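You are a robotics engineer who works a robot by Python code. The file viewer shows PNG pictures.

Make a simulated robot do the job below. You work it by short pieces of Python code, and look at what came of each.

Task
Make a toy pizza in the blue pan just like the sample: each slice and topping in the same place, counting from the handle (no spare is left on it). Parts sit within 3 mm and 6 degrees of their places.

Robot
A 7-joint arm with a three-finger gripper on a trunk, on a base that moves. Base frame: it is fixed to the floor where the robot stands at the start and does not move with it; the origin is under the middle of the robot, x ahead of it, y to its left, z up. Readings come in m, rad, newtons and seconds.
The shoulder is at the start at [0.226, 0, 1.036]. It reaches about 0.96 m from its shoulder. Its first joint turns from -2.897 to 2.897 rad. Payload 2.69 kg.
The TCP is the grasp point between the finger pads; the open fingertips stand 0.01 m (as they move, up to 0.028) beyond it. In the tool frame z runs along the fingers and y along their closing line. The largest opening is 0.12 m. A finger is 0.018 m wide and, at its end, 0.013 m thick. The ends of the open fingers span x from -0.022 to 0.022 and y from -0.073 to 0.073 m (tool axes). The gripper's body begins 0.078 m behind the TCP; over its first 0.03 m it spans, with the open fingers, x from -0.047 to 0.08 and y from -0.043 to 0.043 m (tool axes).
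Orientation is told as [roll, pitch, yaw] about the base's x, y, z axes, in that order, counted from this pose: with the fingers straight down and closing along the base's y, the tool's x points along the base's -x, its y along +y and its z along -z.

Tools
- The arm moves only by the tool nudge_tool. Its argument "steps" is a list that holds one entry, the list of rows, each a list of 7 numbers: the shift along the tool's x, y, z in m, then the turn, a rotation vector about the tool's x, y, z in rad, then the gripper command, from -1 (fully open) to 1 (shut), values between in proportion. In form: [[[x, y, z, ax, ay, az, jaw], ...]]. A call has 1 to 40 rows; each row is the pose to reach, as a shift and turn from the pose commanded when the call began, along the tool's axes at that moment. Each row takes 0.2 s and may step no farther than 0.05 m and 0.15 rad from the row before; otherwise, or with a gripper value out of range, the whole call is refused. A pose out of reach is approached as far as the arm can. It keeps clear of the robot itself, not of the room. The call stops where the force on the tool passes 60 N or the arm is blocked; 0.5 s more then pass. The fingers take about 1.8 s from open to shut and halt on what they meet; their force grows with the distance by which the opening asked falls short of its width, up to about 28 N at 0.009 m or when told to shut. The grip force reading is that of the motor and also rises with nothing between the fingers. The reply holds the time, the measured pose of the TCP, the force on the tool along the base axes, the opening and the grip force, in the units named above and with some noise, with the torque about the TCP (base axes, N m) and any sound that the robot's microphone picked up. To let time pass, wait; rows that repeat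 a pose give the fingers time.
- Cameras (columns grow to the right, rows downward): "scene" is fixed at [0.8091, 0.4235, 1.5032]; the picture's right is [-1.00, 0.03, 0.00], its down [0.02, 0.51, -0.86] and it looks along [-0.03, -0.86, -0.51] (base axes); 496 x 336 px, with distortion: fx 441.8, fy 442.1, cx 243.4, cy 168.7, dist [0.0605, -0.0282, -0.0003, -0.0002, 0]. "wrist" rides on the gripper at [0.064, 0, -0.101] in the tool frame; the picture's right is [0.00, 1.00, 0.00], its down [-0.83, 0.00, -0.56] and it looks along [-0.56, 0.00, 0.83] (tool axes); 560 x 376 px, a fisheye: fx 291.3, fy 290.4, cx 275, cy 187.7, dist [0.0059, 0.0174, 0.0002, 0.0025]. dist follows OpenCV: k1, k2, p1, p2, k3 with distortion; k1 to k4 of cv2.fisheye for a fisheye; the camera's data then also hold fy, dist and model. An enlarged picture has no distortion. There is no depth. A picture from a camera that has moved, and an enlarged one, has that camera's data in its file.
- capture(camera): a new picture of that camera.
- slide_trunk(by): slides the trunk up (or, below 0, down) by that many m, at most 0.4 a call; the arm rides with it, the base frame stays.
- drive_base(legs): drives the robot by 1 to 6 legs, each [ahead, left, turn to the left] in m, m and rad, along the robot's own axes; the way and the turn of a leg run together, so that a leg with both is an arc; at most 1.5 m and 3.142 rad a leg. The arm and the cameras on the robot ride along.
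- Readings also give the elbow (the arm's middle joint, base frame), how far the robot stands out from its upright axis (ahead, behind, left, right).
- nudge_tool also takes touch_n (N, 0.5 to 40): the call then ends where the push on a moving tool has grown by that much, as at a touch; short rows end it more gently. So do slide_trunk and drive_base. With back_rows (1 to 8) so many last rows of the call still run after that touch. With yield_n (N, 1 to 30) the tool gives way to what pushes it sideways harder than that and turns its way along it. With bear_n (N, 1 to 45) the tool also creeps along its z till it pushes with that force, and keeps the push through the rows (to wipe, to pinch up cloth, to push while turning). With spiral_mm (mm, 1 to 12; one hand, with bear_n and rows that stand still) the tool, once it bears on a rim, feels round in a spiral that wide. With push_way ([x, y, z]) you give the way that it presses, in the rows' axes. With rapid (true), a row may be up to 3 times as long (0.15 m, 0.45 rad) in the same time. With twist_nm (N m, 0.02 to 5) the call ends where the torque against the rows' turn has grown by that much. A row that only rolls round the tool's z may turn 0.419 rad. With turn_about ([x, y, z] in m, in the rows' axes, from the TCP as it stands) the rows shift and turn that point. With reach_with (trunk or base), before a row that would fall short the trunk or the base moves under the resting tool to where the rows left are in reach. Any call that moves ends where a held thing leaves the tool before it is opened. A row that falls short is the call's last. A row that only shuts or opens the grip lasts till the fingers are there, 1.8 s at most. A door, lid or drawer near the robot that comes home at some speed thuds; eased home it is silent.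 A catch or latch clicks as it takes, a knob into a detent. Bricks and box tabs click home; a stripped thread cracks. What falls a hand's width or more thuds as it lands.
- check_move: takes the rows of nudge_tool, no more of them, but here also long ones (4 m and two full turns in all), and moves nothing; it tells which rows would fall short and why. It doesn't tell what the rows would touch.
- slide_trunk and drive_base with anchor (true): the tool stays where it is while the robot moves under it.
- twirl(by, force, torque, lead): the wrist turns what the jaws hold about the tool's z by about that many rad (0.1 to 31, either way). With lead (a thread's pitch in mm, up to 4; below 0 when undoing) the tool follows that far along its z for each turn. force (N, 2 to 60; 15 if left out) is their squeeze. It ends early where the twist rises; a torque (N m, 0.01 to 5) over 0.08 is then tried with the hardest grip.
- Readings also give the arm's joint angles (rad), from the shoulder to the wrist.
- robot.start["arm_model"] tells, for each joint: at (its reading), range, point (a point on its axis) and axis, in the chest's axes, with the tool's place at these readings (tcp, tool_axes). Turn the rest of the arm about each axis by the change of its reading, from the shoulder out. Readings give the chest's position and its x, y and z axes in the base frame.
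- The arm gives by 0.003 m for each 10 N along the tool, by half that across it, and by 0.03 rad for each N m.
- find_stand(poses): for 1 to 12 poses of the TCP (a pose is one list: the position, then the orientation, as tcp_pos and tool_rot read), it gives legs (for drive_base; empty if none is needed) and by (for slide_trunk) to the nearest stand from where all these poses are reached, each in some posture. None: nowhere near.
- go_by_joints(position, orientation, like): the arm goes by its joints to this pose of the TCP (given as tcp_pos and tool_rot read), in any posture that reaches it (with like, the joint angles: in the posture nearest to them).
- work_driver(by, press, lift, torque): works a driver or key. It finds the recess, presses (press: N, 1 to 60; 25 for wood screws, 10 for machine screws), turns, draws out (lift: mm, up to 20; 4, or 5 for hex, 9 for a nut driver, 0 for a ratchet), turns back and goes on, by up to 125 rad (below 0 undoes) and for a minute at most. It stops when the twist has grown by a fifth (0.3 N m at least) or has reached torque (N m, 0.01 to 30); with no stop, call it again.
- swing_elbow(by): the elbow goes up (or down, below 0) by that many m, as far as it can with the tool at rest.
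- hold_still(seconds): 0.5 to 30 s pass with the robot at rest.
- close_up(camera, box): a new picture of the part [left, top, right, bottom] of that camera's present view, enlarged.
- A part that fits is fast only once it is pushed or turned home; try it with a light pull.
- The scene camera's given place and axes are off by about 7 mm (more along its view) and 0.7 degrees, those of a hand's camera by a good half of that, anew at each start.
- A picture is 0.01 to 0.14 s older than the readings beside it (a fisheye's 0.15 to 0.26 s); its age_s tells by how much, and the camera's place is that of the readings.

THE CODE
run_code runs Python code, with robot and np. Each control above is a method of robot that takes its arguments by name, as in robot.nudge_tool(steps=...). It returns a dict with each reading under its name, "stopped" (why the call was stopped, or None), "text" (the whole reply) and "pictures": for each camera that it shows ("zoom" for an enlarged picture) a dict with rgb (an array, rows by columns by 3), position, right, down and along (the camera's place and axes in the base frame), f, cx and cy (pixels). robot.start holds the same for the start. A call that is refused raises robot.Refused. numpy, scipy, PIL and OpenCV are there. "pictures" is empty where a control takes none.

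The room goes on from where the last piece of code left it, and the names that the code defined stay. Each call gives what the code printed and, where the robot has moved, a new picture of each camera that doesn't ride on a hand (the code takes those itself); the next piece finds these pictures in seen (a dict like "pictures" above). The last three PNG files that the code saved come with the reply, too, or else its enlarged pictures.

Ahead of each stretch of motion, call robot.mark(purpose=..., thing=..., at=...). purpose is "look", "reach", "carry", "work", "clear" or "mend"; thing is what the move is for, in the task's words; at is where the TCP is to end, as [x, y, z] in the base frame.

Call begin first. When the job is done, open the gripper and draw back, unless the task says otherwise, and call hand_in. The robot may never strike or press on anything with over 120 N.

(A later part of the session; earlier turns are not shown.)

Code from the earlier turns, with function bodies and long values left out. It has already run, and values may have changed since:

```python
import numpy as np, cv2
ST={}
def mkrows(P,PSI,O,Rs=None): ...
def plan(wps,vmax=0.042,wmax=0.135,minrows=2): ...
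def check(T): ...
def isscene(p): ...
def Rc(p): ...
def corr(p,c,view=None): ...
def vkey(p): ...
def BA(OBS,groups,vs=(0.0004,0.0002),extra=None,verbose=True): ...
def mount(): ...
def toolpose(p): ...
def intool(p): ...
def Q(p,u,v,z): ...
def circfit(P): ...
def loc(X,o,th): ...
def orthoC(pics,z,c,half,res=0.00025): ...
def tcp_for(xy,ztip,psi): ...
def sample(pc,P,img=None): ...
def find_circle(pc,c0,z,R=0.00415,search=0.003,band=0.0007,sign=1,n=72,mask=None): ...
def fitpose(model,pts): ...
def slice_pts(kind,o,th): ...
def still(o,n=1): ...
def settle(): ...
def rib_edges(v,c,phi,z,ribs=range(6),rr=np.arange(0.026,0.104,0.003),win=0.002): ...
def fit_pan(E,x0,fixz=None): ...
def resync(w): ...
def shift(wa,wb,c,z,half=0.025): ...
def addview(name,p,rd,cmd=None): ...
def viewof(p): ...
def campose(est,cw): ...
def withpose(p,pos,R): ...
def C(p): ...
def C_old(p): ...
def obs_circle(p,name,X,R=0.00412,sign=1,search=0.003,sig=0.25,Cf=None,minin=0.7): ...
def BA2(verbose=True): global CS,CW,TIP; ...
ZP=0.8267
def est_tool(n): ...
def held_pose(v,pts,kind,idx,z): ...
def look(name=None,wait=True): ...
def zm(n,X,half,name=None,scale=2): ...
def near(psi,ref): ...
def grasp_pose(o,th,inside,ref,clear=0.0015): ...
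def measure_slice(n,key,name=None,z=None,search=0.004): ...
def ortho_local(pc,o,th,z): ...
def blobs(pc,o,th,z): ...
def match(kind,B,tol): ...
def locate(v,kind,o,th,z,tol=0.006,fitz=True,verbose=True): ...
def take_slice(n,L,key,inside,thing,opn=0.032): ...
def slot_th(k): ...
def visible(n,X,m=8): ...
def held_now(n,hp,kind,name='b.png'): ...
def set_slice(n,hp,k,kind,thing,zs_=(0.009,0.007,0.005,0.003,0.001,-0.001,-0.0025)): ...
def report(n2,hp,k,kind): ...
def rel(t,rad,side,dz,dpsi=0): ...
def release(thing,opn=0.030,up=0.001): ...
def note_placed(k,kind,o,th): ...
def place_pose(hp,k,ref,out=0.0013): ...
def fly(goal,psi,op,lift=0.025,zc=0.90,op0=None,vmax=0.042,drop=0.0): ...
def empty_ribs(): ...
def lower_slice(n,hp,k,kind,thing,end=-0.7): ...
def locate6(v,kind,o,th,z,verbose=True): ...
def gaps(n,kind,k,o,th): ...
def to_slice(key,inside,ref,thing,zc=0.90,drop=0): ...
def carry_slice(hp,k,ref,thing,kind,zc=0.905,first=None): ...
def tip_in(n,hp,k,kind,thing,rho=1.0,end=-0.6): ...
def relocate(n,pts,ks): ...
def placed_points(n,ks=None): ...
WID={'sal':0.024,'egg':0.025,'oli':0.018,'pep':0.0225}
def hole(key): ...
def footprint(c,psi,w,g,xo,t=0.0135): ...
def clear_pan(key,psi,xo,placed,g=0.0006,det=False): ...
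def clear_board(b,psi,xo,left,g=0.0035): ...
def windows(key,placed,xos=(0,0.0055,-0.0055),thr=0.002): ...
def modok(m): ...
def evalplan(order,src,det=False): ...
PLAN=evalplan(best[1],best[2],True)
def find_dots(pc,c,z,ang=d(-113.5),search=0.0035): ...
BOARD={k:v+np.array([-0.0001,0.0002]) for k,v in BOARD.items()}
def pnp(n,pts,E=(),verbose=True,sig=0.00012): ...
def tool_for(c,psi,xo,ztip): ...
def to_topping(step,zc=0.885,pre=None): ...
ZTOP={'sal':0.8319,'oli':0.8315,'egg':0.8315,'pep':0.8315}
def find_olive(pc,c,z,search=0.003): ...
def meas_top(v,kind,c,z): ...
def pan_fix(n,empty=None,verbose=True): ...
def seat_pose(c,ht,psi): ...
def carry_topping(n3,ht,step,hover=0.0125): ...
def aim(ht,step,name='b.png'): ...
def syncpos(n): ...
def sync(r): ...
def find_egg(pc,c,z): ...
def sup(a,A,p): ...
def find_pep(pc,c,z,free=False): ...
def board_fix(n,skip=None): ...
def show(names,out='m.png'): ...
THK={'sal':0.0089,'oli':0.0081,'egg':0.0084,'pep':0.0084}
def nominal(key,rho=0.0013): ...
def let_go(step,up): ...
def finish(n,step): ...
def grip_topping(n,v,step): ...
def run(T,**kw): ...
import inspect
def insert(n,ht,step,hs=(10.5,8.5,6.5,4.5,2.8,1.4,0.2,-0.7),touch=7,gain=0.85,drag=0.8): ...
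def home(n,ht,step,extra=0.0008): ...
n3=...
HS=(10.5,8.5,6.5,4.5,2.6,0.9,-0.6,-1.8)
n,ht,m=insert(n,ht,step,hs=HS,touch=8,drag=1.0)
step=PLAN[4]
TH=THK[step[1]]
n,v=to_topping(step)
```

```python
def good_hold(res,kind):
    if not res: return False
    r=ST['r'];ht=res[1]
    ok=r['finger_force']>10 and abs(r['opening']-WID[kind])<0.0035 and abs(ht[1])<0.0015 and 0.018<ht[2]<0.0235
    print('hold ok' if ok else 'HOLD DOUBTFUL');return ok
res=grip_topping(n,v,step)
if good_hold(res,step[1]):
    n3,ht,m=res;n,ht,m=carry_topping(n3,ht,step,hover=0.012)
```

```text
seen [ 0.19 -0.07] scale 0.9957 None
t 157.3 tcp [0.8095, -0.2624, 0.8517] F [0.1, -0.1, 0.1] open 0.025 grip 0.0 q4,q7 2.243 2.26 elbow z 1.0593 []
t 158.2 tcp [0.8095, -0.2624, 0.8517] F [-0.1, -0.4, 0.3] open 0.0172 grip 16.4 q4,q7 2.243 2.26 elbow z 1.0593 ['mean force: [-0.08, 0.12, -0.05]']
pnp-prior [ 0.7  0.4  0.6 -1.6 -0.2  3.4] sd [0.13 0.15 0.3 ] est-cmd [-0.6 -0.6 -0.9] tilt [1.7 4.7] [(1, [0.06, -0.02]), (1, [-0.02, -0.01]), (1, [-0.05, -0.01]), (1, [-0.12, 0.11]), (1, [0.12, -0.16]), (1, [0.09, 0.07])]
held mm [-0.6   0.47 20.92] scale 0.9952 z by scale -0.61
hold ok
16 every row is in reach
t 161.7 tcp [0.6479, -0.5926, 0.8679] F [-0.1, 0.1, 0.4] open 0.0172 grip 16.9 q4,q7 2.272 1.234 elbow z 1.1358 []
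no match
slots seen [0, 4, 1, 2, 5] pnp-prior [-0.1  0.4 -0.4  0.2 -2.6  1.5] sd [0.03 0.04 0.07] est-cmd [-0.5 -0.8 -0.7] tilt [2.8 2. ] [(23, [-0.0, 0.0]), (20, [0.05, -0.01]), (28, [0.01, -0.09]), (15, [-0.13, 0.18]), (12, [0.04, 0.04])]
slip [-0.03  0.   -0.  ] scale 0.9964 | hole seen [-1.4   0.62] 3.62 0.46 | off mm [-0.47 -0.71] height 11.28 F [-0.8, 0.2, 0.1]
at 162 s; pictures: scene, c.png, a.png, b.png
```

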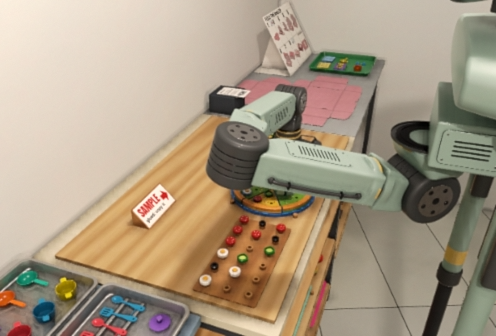

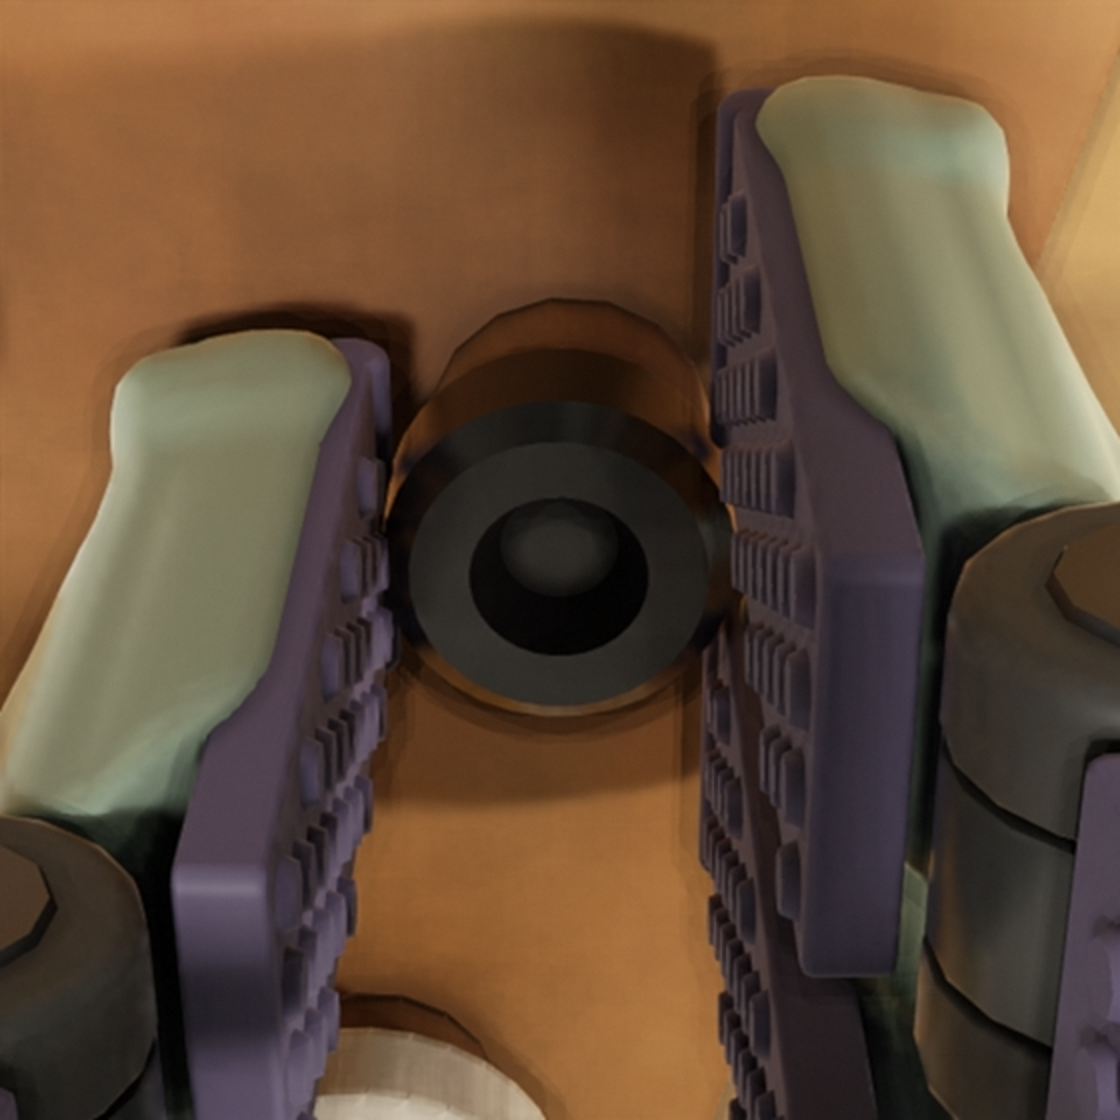

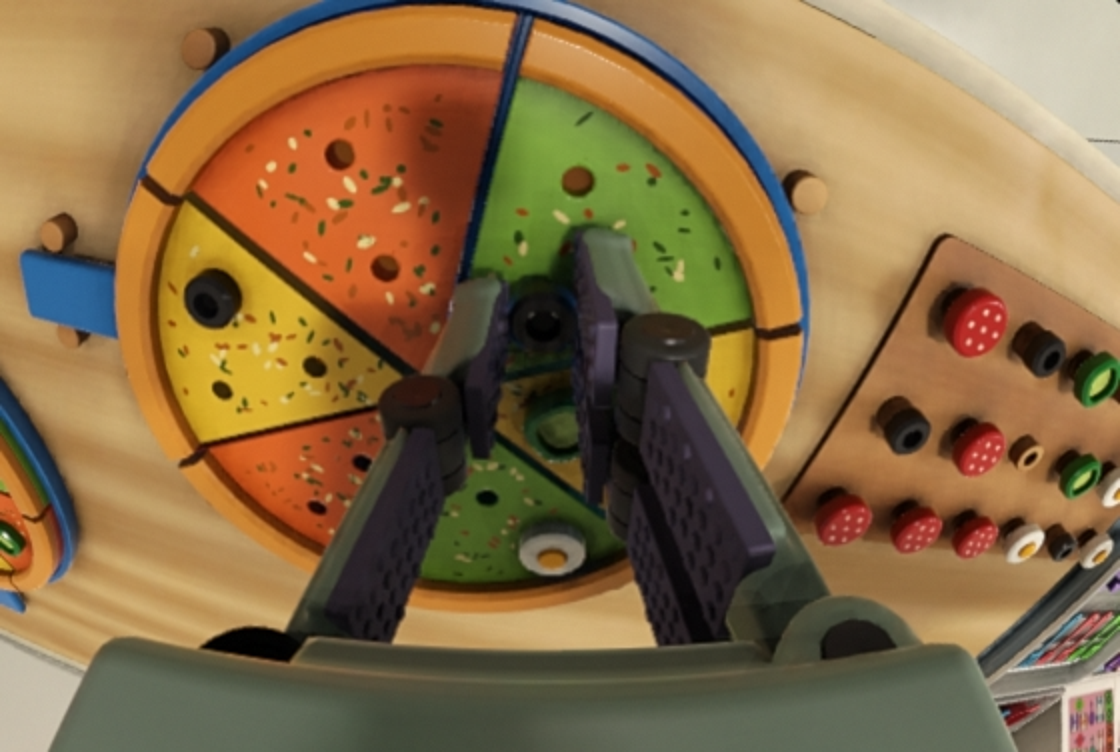

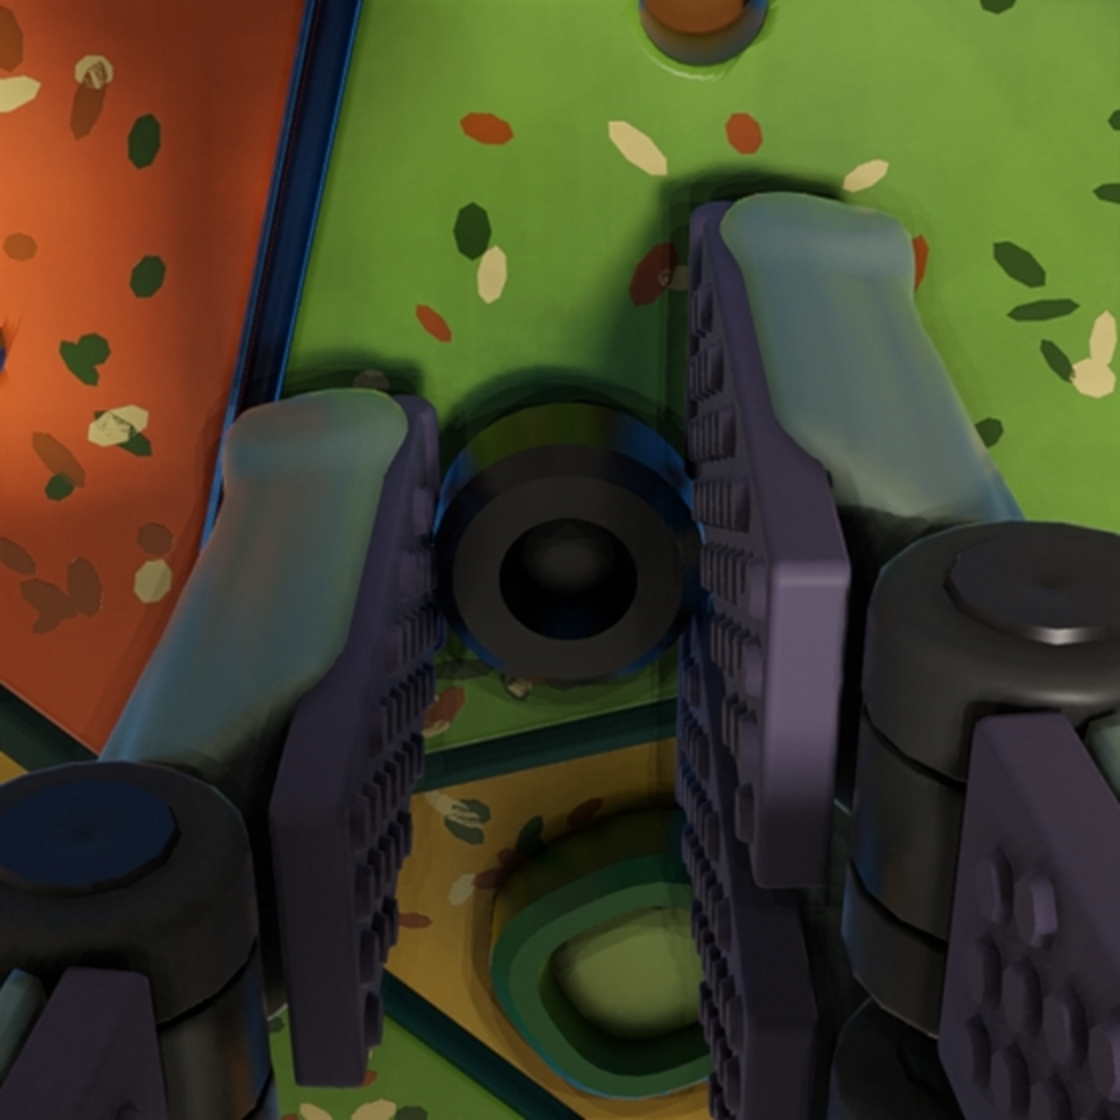

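```python
n,ht,m=insert(n,ht,step,hs=HS,touch=8,drag=1.0);print(ST['stopped'])
def height(n,ht):
    t,R=est_tool(n);return (t+R@ht)[2]-ZP-TH
```

```text
t 164.1 tcp [0.6496, -0.5899, 0.8561] F [-0.2, 0.2, 3.0] open 0.0172 grip 16.5 q4,q7 2.285 1.232 elbow z 1.1287 []
drag [-0.19  1.1 ]
no match
slot 2 updated by 1.69 radial,side [ 1.61 -0.95]
slots seen [0, 4, 1, 2, 5] pnp-prior [-1.  -0.  -0.2 -0.1 -2.  -0.1] sd [0.03 0.04 0.08] est-cmd [0.6 1.3 1.8] tilt [1.5 1.9] [(23, [0.01, 0.02]), (18, [-0.03, -0.01]), (29, [-0.01, -0.02]), (16, [0.04, 0.03])]
slip [0.01 0.   0.  ] scale 0.9954 | hole seen [-1.67  1.29] 4.17 0.28 | off mm [0.15 0.54] height 0.01 F [0.2, -1.2, 2.4]
None
at 165 s; pictures: scene, a.png, b.png
```

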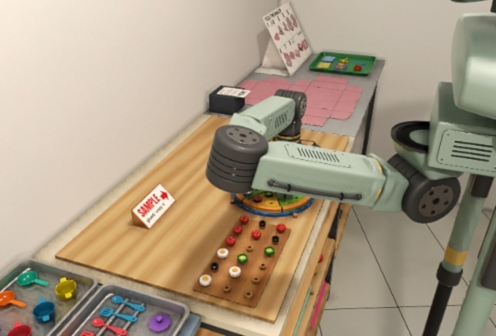

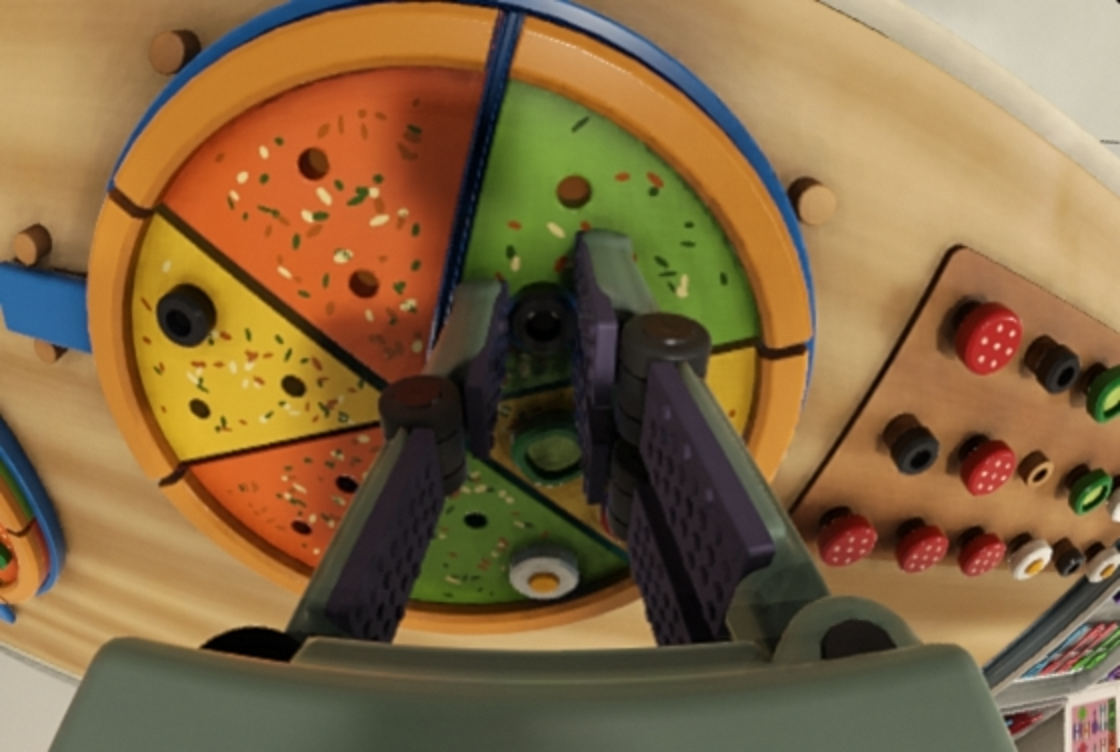

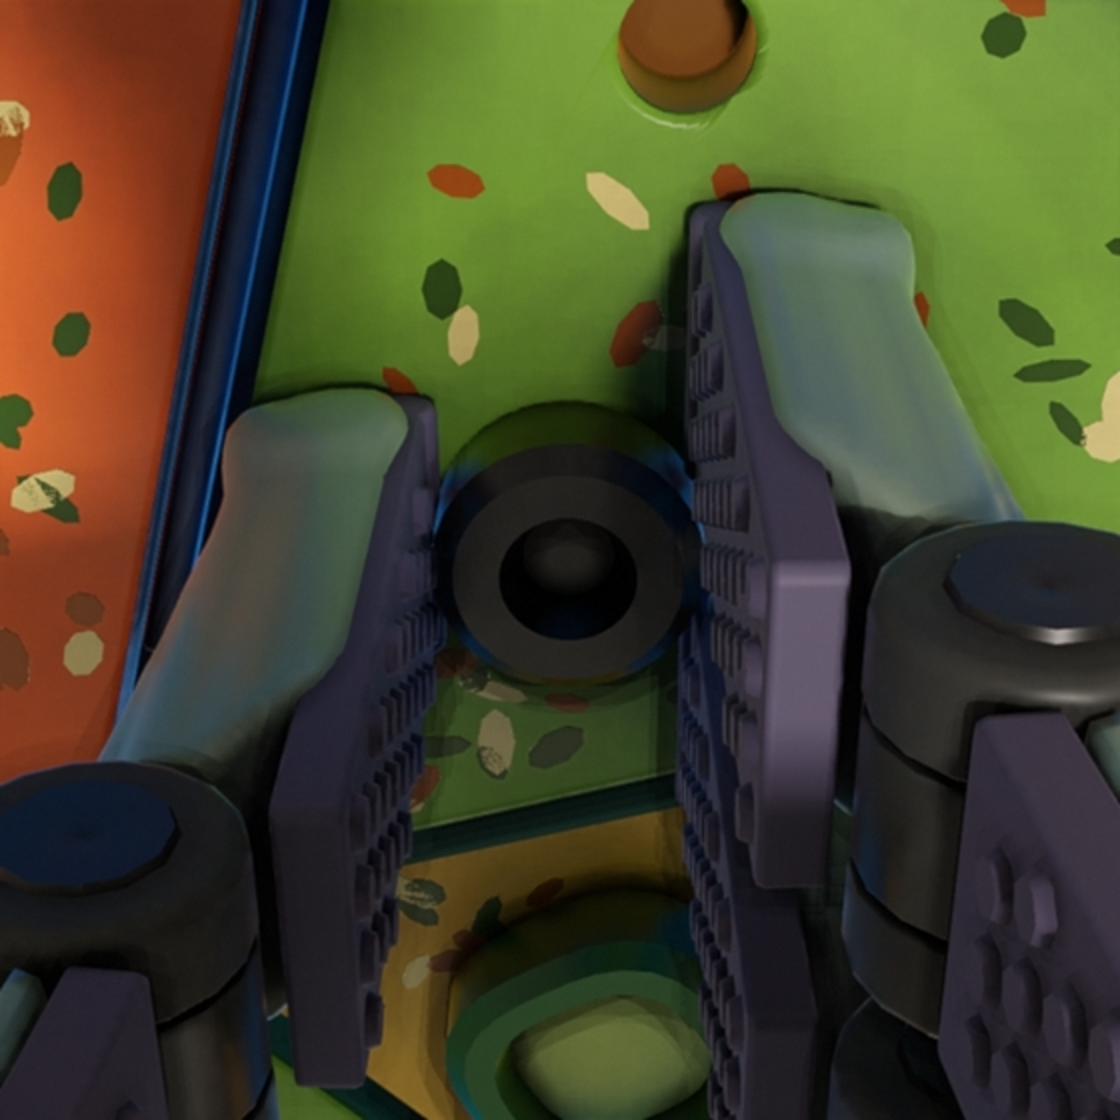

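```python
finish(n,step)
step=PLAN[5];TH=THK[step[1]];print(step)
n,v=to_topping(step)
print(meas_top(v,step[1],BOARD[step[2]],ZTOP[step[1]]),BOARD[step[2]])
```

```text
t 165.3 tcp [0.6494, -0.5897, 0.8562] F [0.2, 0.2, 2.6] open 0.0211 grip 0.0 q4,q7 2.286 1.232 elbow z 1.1287 []
((1, 1), 'egg', (1, 1), np.float64(-8.6), np.float64(-8.6), 0.0055, np.float64(4.3), np.float64(4.7))
10 every row is in reach
t 167.7 tcp [0.7964, -0.3015, 0.8701] F [0.3, 0.2, -0.3] open 0.0306 grip 0.0 q4,q7 2.285 2.14 elbow z 1.0765 []
pnp-prior [ 0.9 -0.   0.3 -1.  -0.4  2.4] sd [0.12 0.13 0.22] est-cmd [-0.7  1.4  1.2] tilt [ 1.6 -1.9] [(1, [0.15, -0.04]), (1, [-0.01, -0.08]), (1, [-0.1, -0.06]), (1, [0.43, 0.04]), (1, [-0.16, 0.08]), (1, [-0.13, 0.03]), (1, [0.04, -0.17]), (1, [-0.01, 0.09]), (1, [-0.06, 0.07])]
(array([ 0.79200852, -0.30247067]), np.float64(0.9995089616772294), None) [ 0.79187518 -0.30240766]
at 168 s; pictures: scene, a.png, b.png
```

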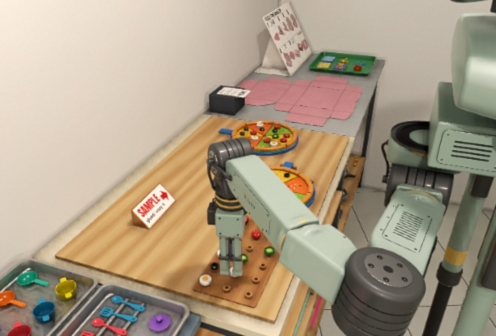

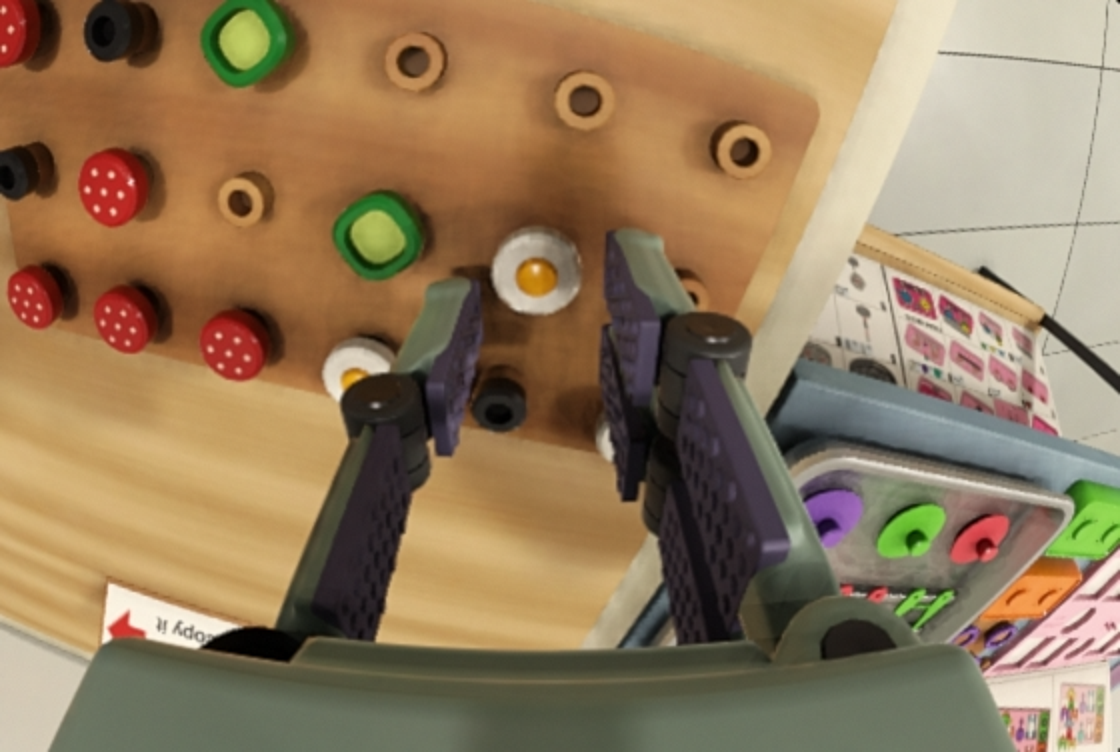

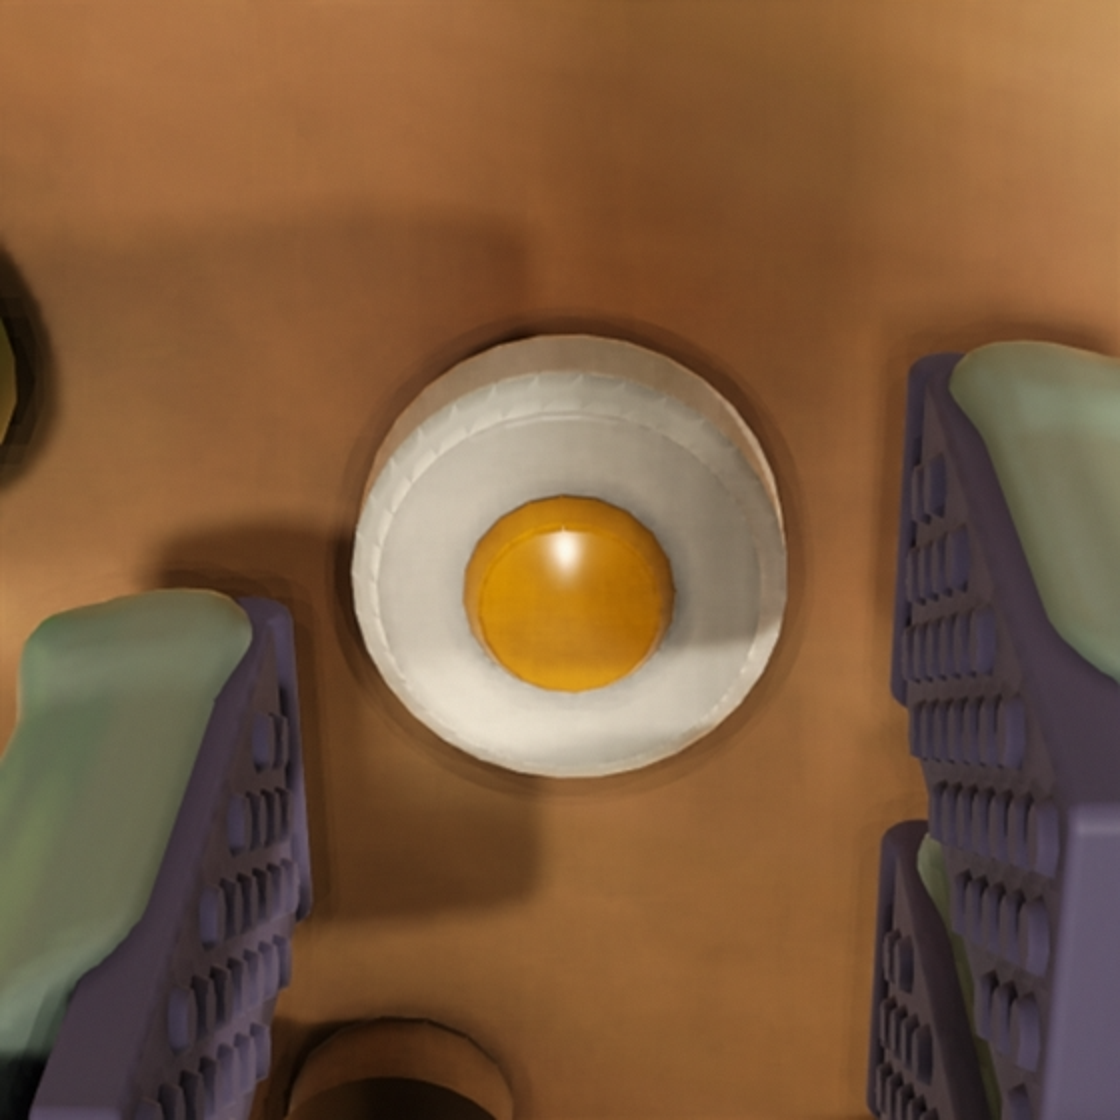

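```python
ZG={'oli':0.8264,'sal':0.8258,'egg':0.8258,'pep':0.8258}
src=inspect.getsource(grip_topping).replace("tool_for(c,psi,xo,0.8256)","tool_for(c,psi,xo,ZG[kind])")
exec(src)
res=grip_topping(n,v,step)
if good_hold(res,step[1]):
    n3,ht,m=res;n,ht,m=carry_topping(n3,ht,step,hover=0.012)
```

```text
seen [ 0.13 -0.06] scale 0.9995 None
t 169.6 tcp [0.7986, -0.3054, 0.8522] F [0.7, 0.7, 0.9] open 0.0306 grip 0.0 q4,q7 2.29 2.129 elbow z 1.0677 []
t 170.8 tcp [0.7986, -0.3044, 0.8529] F [0.3, 1.0, -0.1] open 0.0244 grip 16.5 q4,q7 2.288 2.129 elbow z 1.0677 ['mean force: [0.21, 1.15, -0.02]']
pnp-prior [-0.3  0.6 -0.4 -0.7  0.6  3.4] sd [0.1  0.12 0.2 ] est-cmd [ 0.8 -0.9 -1.3] tilt [ 4.5 -1.4] [(1, [0.07, -0.02]), (1, [-0.0, -0.04]), (1, [-0.09, -0.03]), (1, [-0.14, 0.05]), (1, [0.05, 0.01]), (1, [0.04, -0.2]), (1, [0.03, 0.06]), (1, [0.04, 0.04])]
held mm [ 6.22 -0.05 20.76] scale 0.9966 z by scale -0.42
hold ok
17 every row is in reach
t 174.6 tcp [0.6052, -0.6393, 0.8688] F [-0.3, -0.2, 1.2] open 0.0244 grip 16.5 q4,q7 2.215 1.114 elbow z 1.1494 []
no match
no match
slot 2 updated by 1.6 radial,side [0.41 0.14]
slots seen [0, 4, 2, 5] pnp-prior [-0.3  0.2 -0.2 -0.3 -0.2 -1. ] sd [0.09 0.09 0.16] est-cmd [-0.8 -0.8  1. ] tilt [0.1 2.1] [(8, [0.02, 0.03]), (19, [0.01, 0.0]), (25, [-0.01, -0.01])]
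slip [-0.06  0.04 -0.  ] scale 1.0042 | hole seen [ 1.32 -1.84] 4.2 0.47 | off mm [-0.78 -0.74] height 13.01 F [-0.6, 0.1, -0.1]
at 175 s; pictures: scene, c.png, a.png, b.png
```

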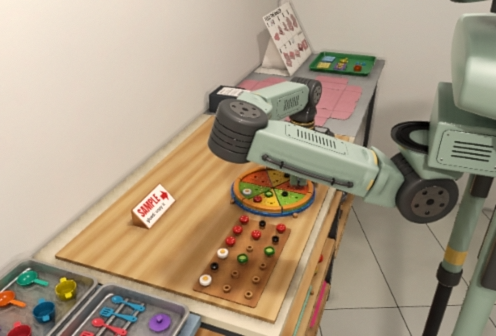

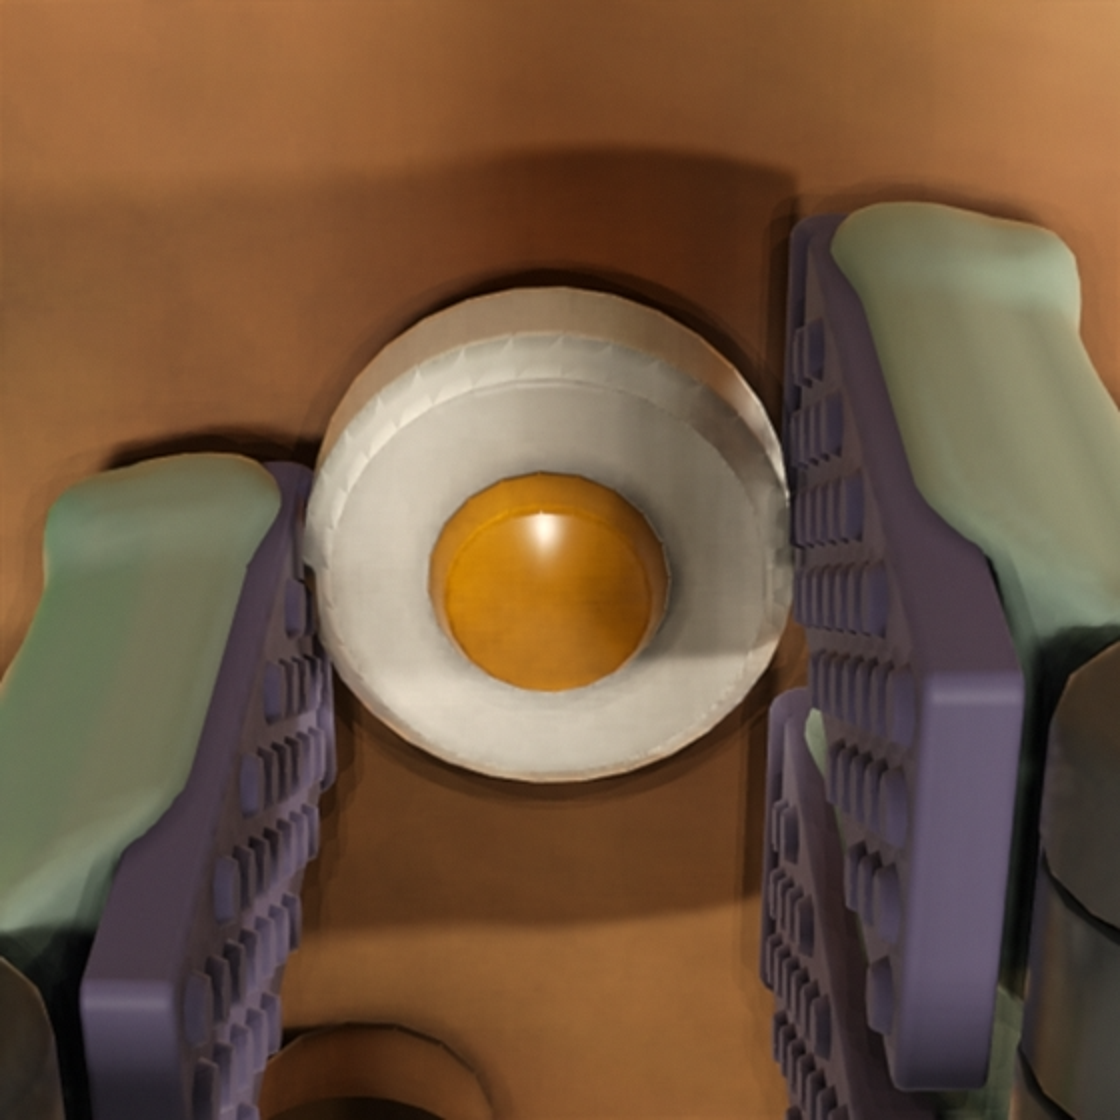

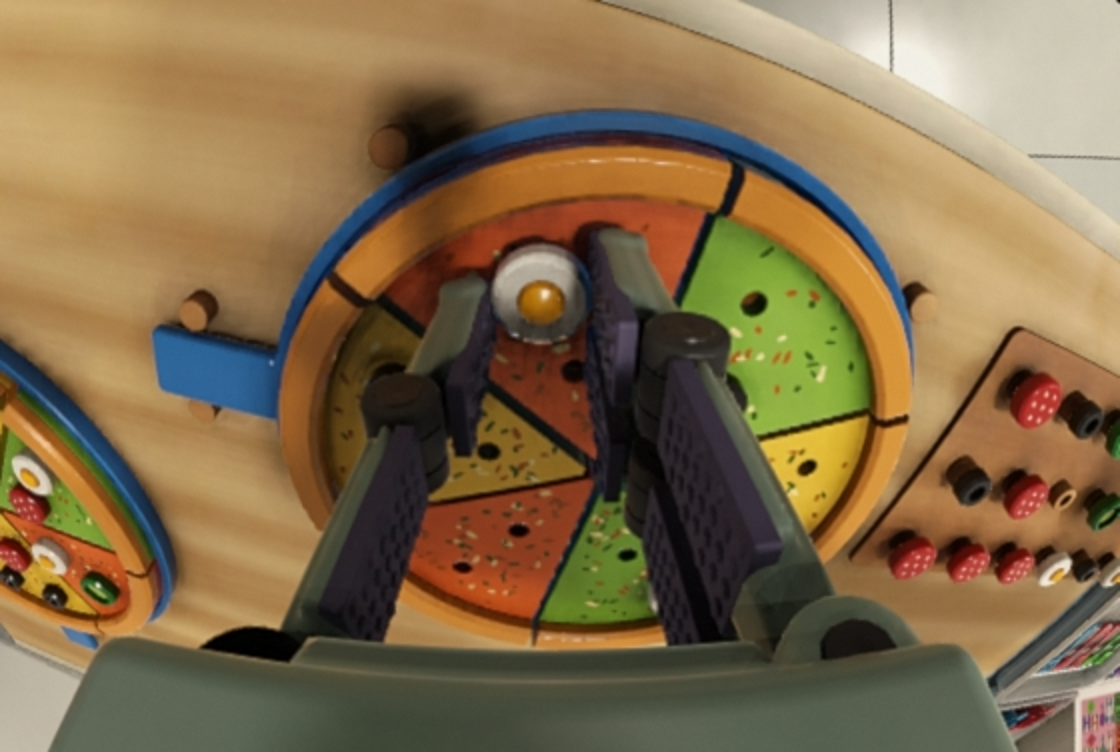

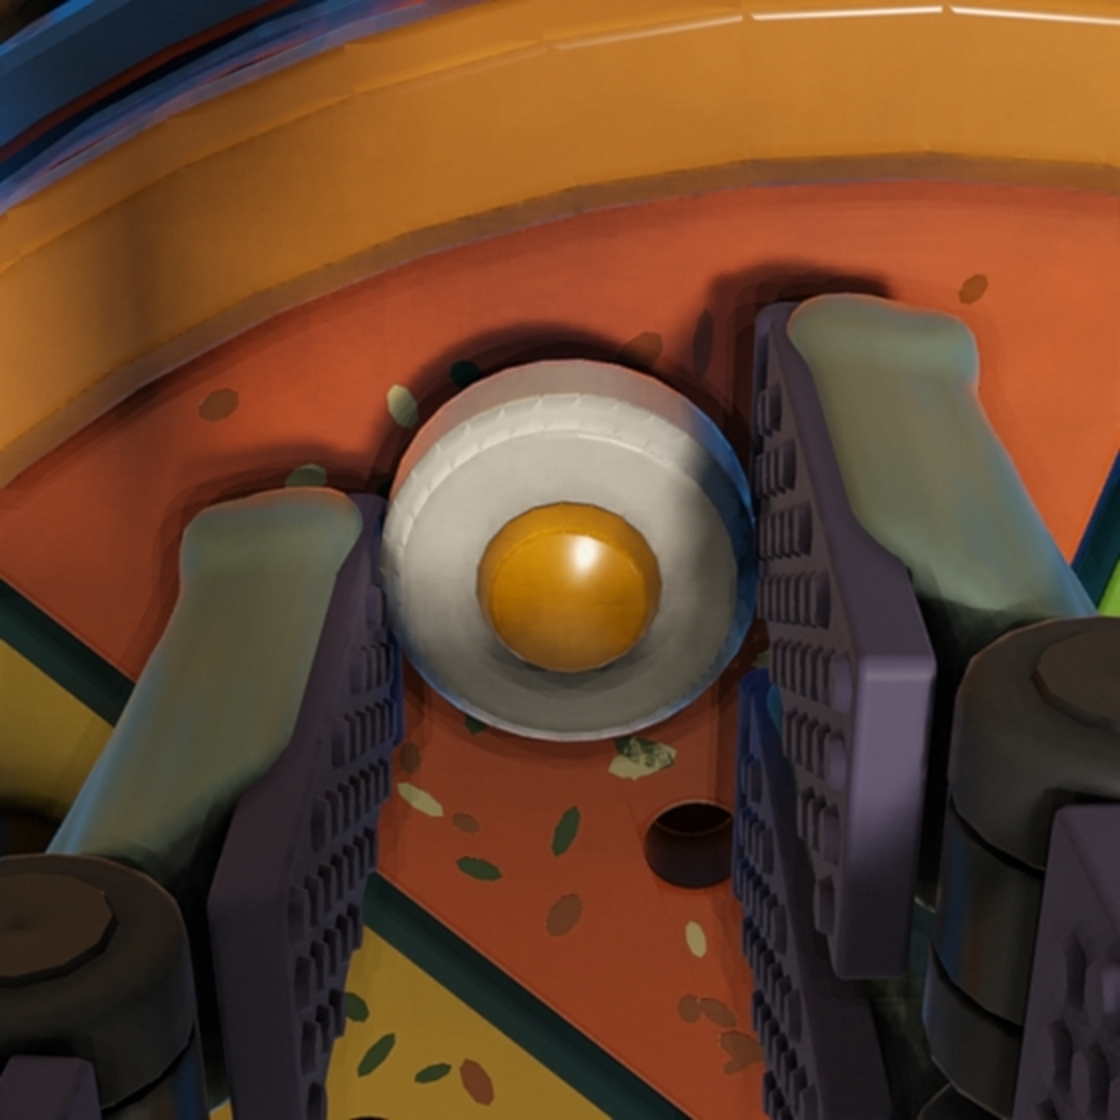

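```python
def hole_check(n,key,name='c.png'):
    c=hole(key);v=zm(n,np.r_[c,ZP],50,name);hs=find_circle(C(v),c,ZP,search=0.002)
    print(key,'seen-model',((hs[0]-c)*1e3).round(2),'r',round(hs[1]*1e3,2),'inl',round(hs[3],2));return hs[0]-c
hole_check(n,(1,0));hole_check(n,(2,1),'b.png');hole_check(n,(0,0),'a.png')
```

```text
(1, 0) seen-model [ 0.21 -0.08] r 4.15 inl 0.85
(2, 1) seen-model [-0.07  0.01] r 4.17 inl 1.0
(0, 0) seen-model [0.05 0.1 ] r 4.16 inl 1.0
at 175 s; pictures: c.png, b.png, a.png
```

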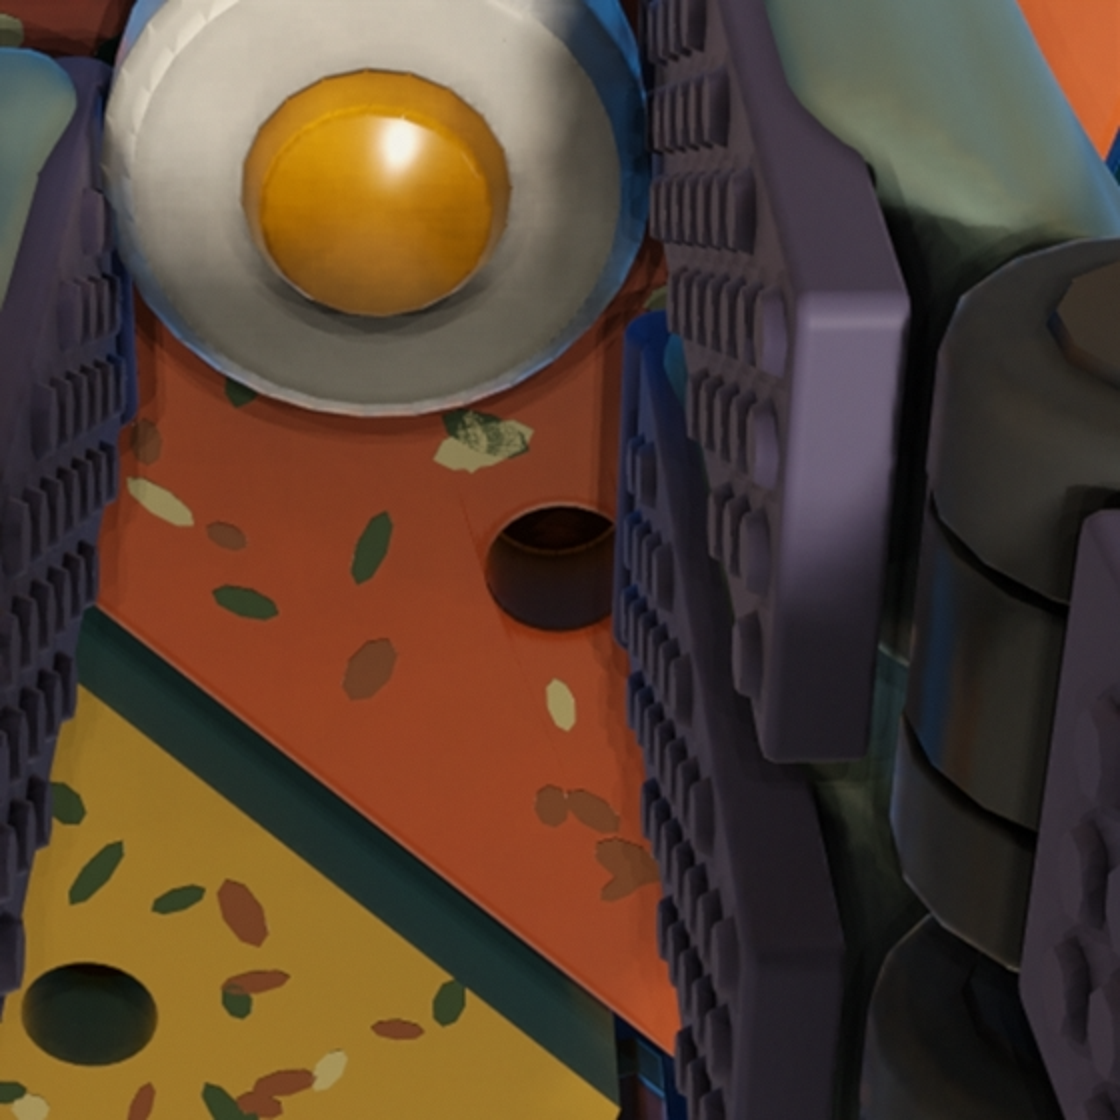

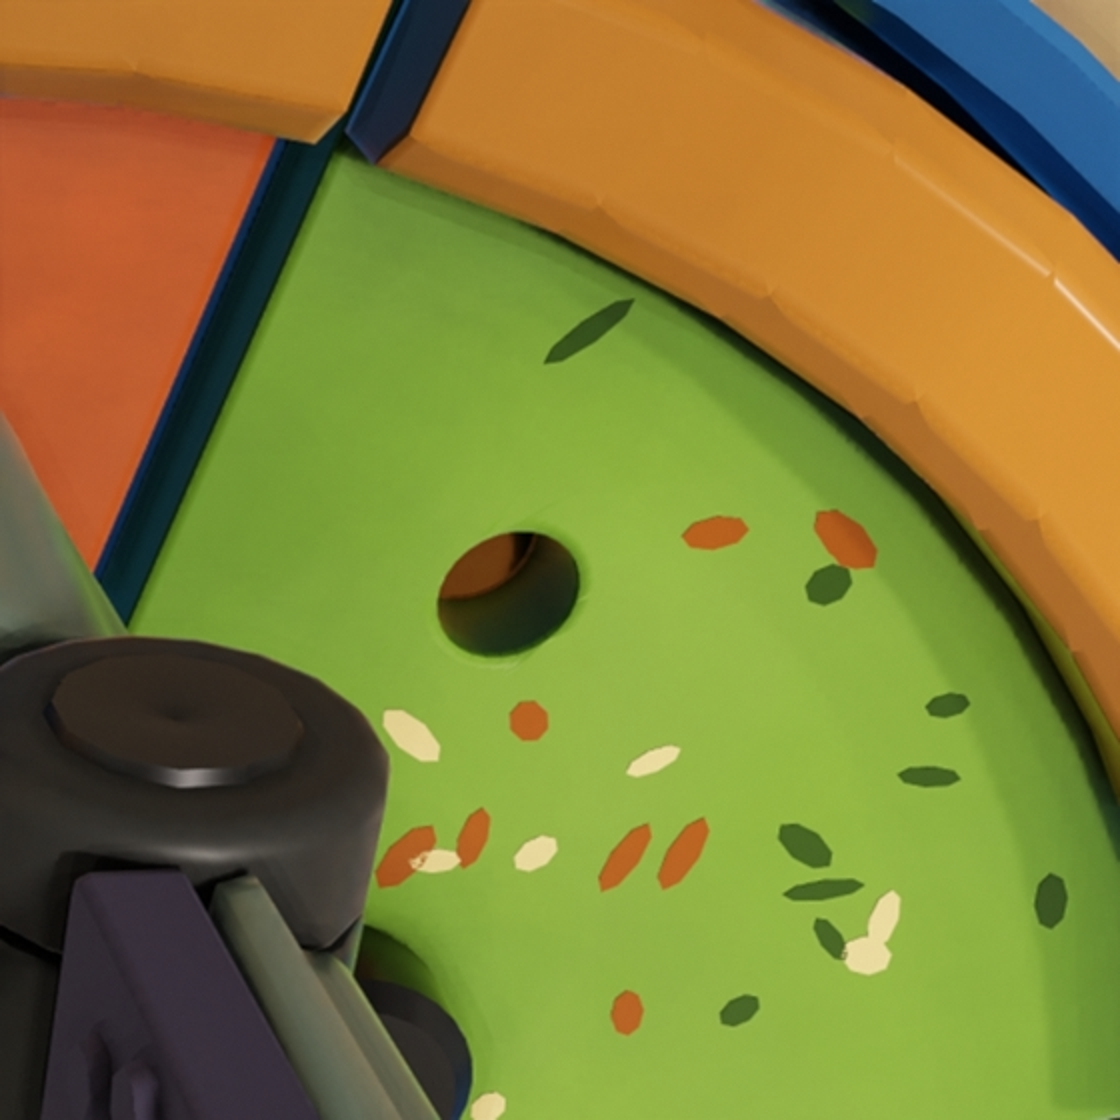

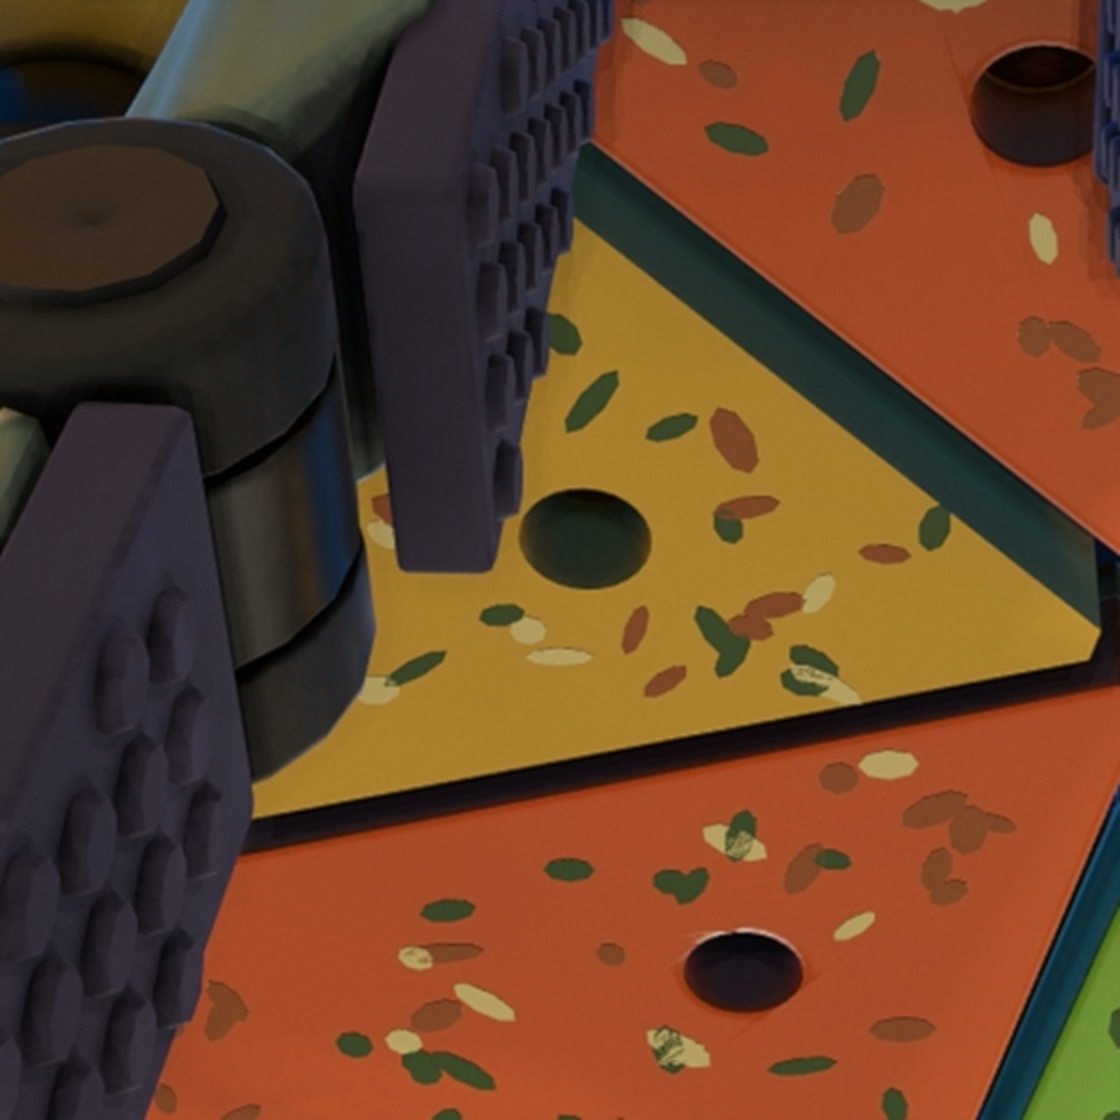

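```python
n,ht,m=insert(n,ht,step,hs=(10.5,8.5,6.5,4.5,2.6,0.9,-0.4,-1.3),touch=8,drag=1.0);print(ST['stopped'])
```

```text
t 177.1 tcp [0.6073, -0.6404, 0.8567] F [-0.2, -1.1, 5.2] open 0.0244 grip 16.5 q4,q7 2.222 1.108 elbow z 1.1437 []
drag [0. 0.]
no match
slots seen [0, 4, 2, 5] pnp-prior [-1.3  1.  -0.7 -1.4 -0.  -0. ] sd [0.04 0.06 0.06] est-cmd [ 0.6 -0.1  1.4] tilt [-0.4  0.3] [(9, [-0.02, -0.0]), (22, [-0.0, -0.01]), (16, [0.0, 0.0]), (23, [0.01, 0.01])]
slip [-0.01  0.   -0.  ] scale 1.0048 | hole seen [1.95 0.13] 4.51 0.31 | off mm [ 0.52 -0.27] height 0.13 F [-0.5, -0.8, 5.4]
None
at 178 s; pictures: scene, a.png, b.png
```

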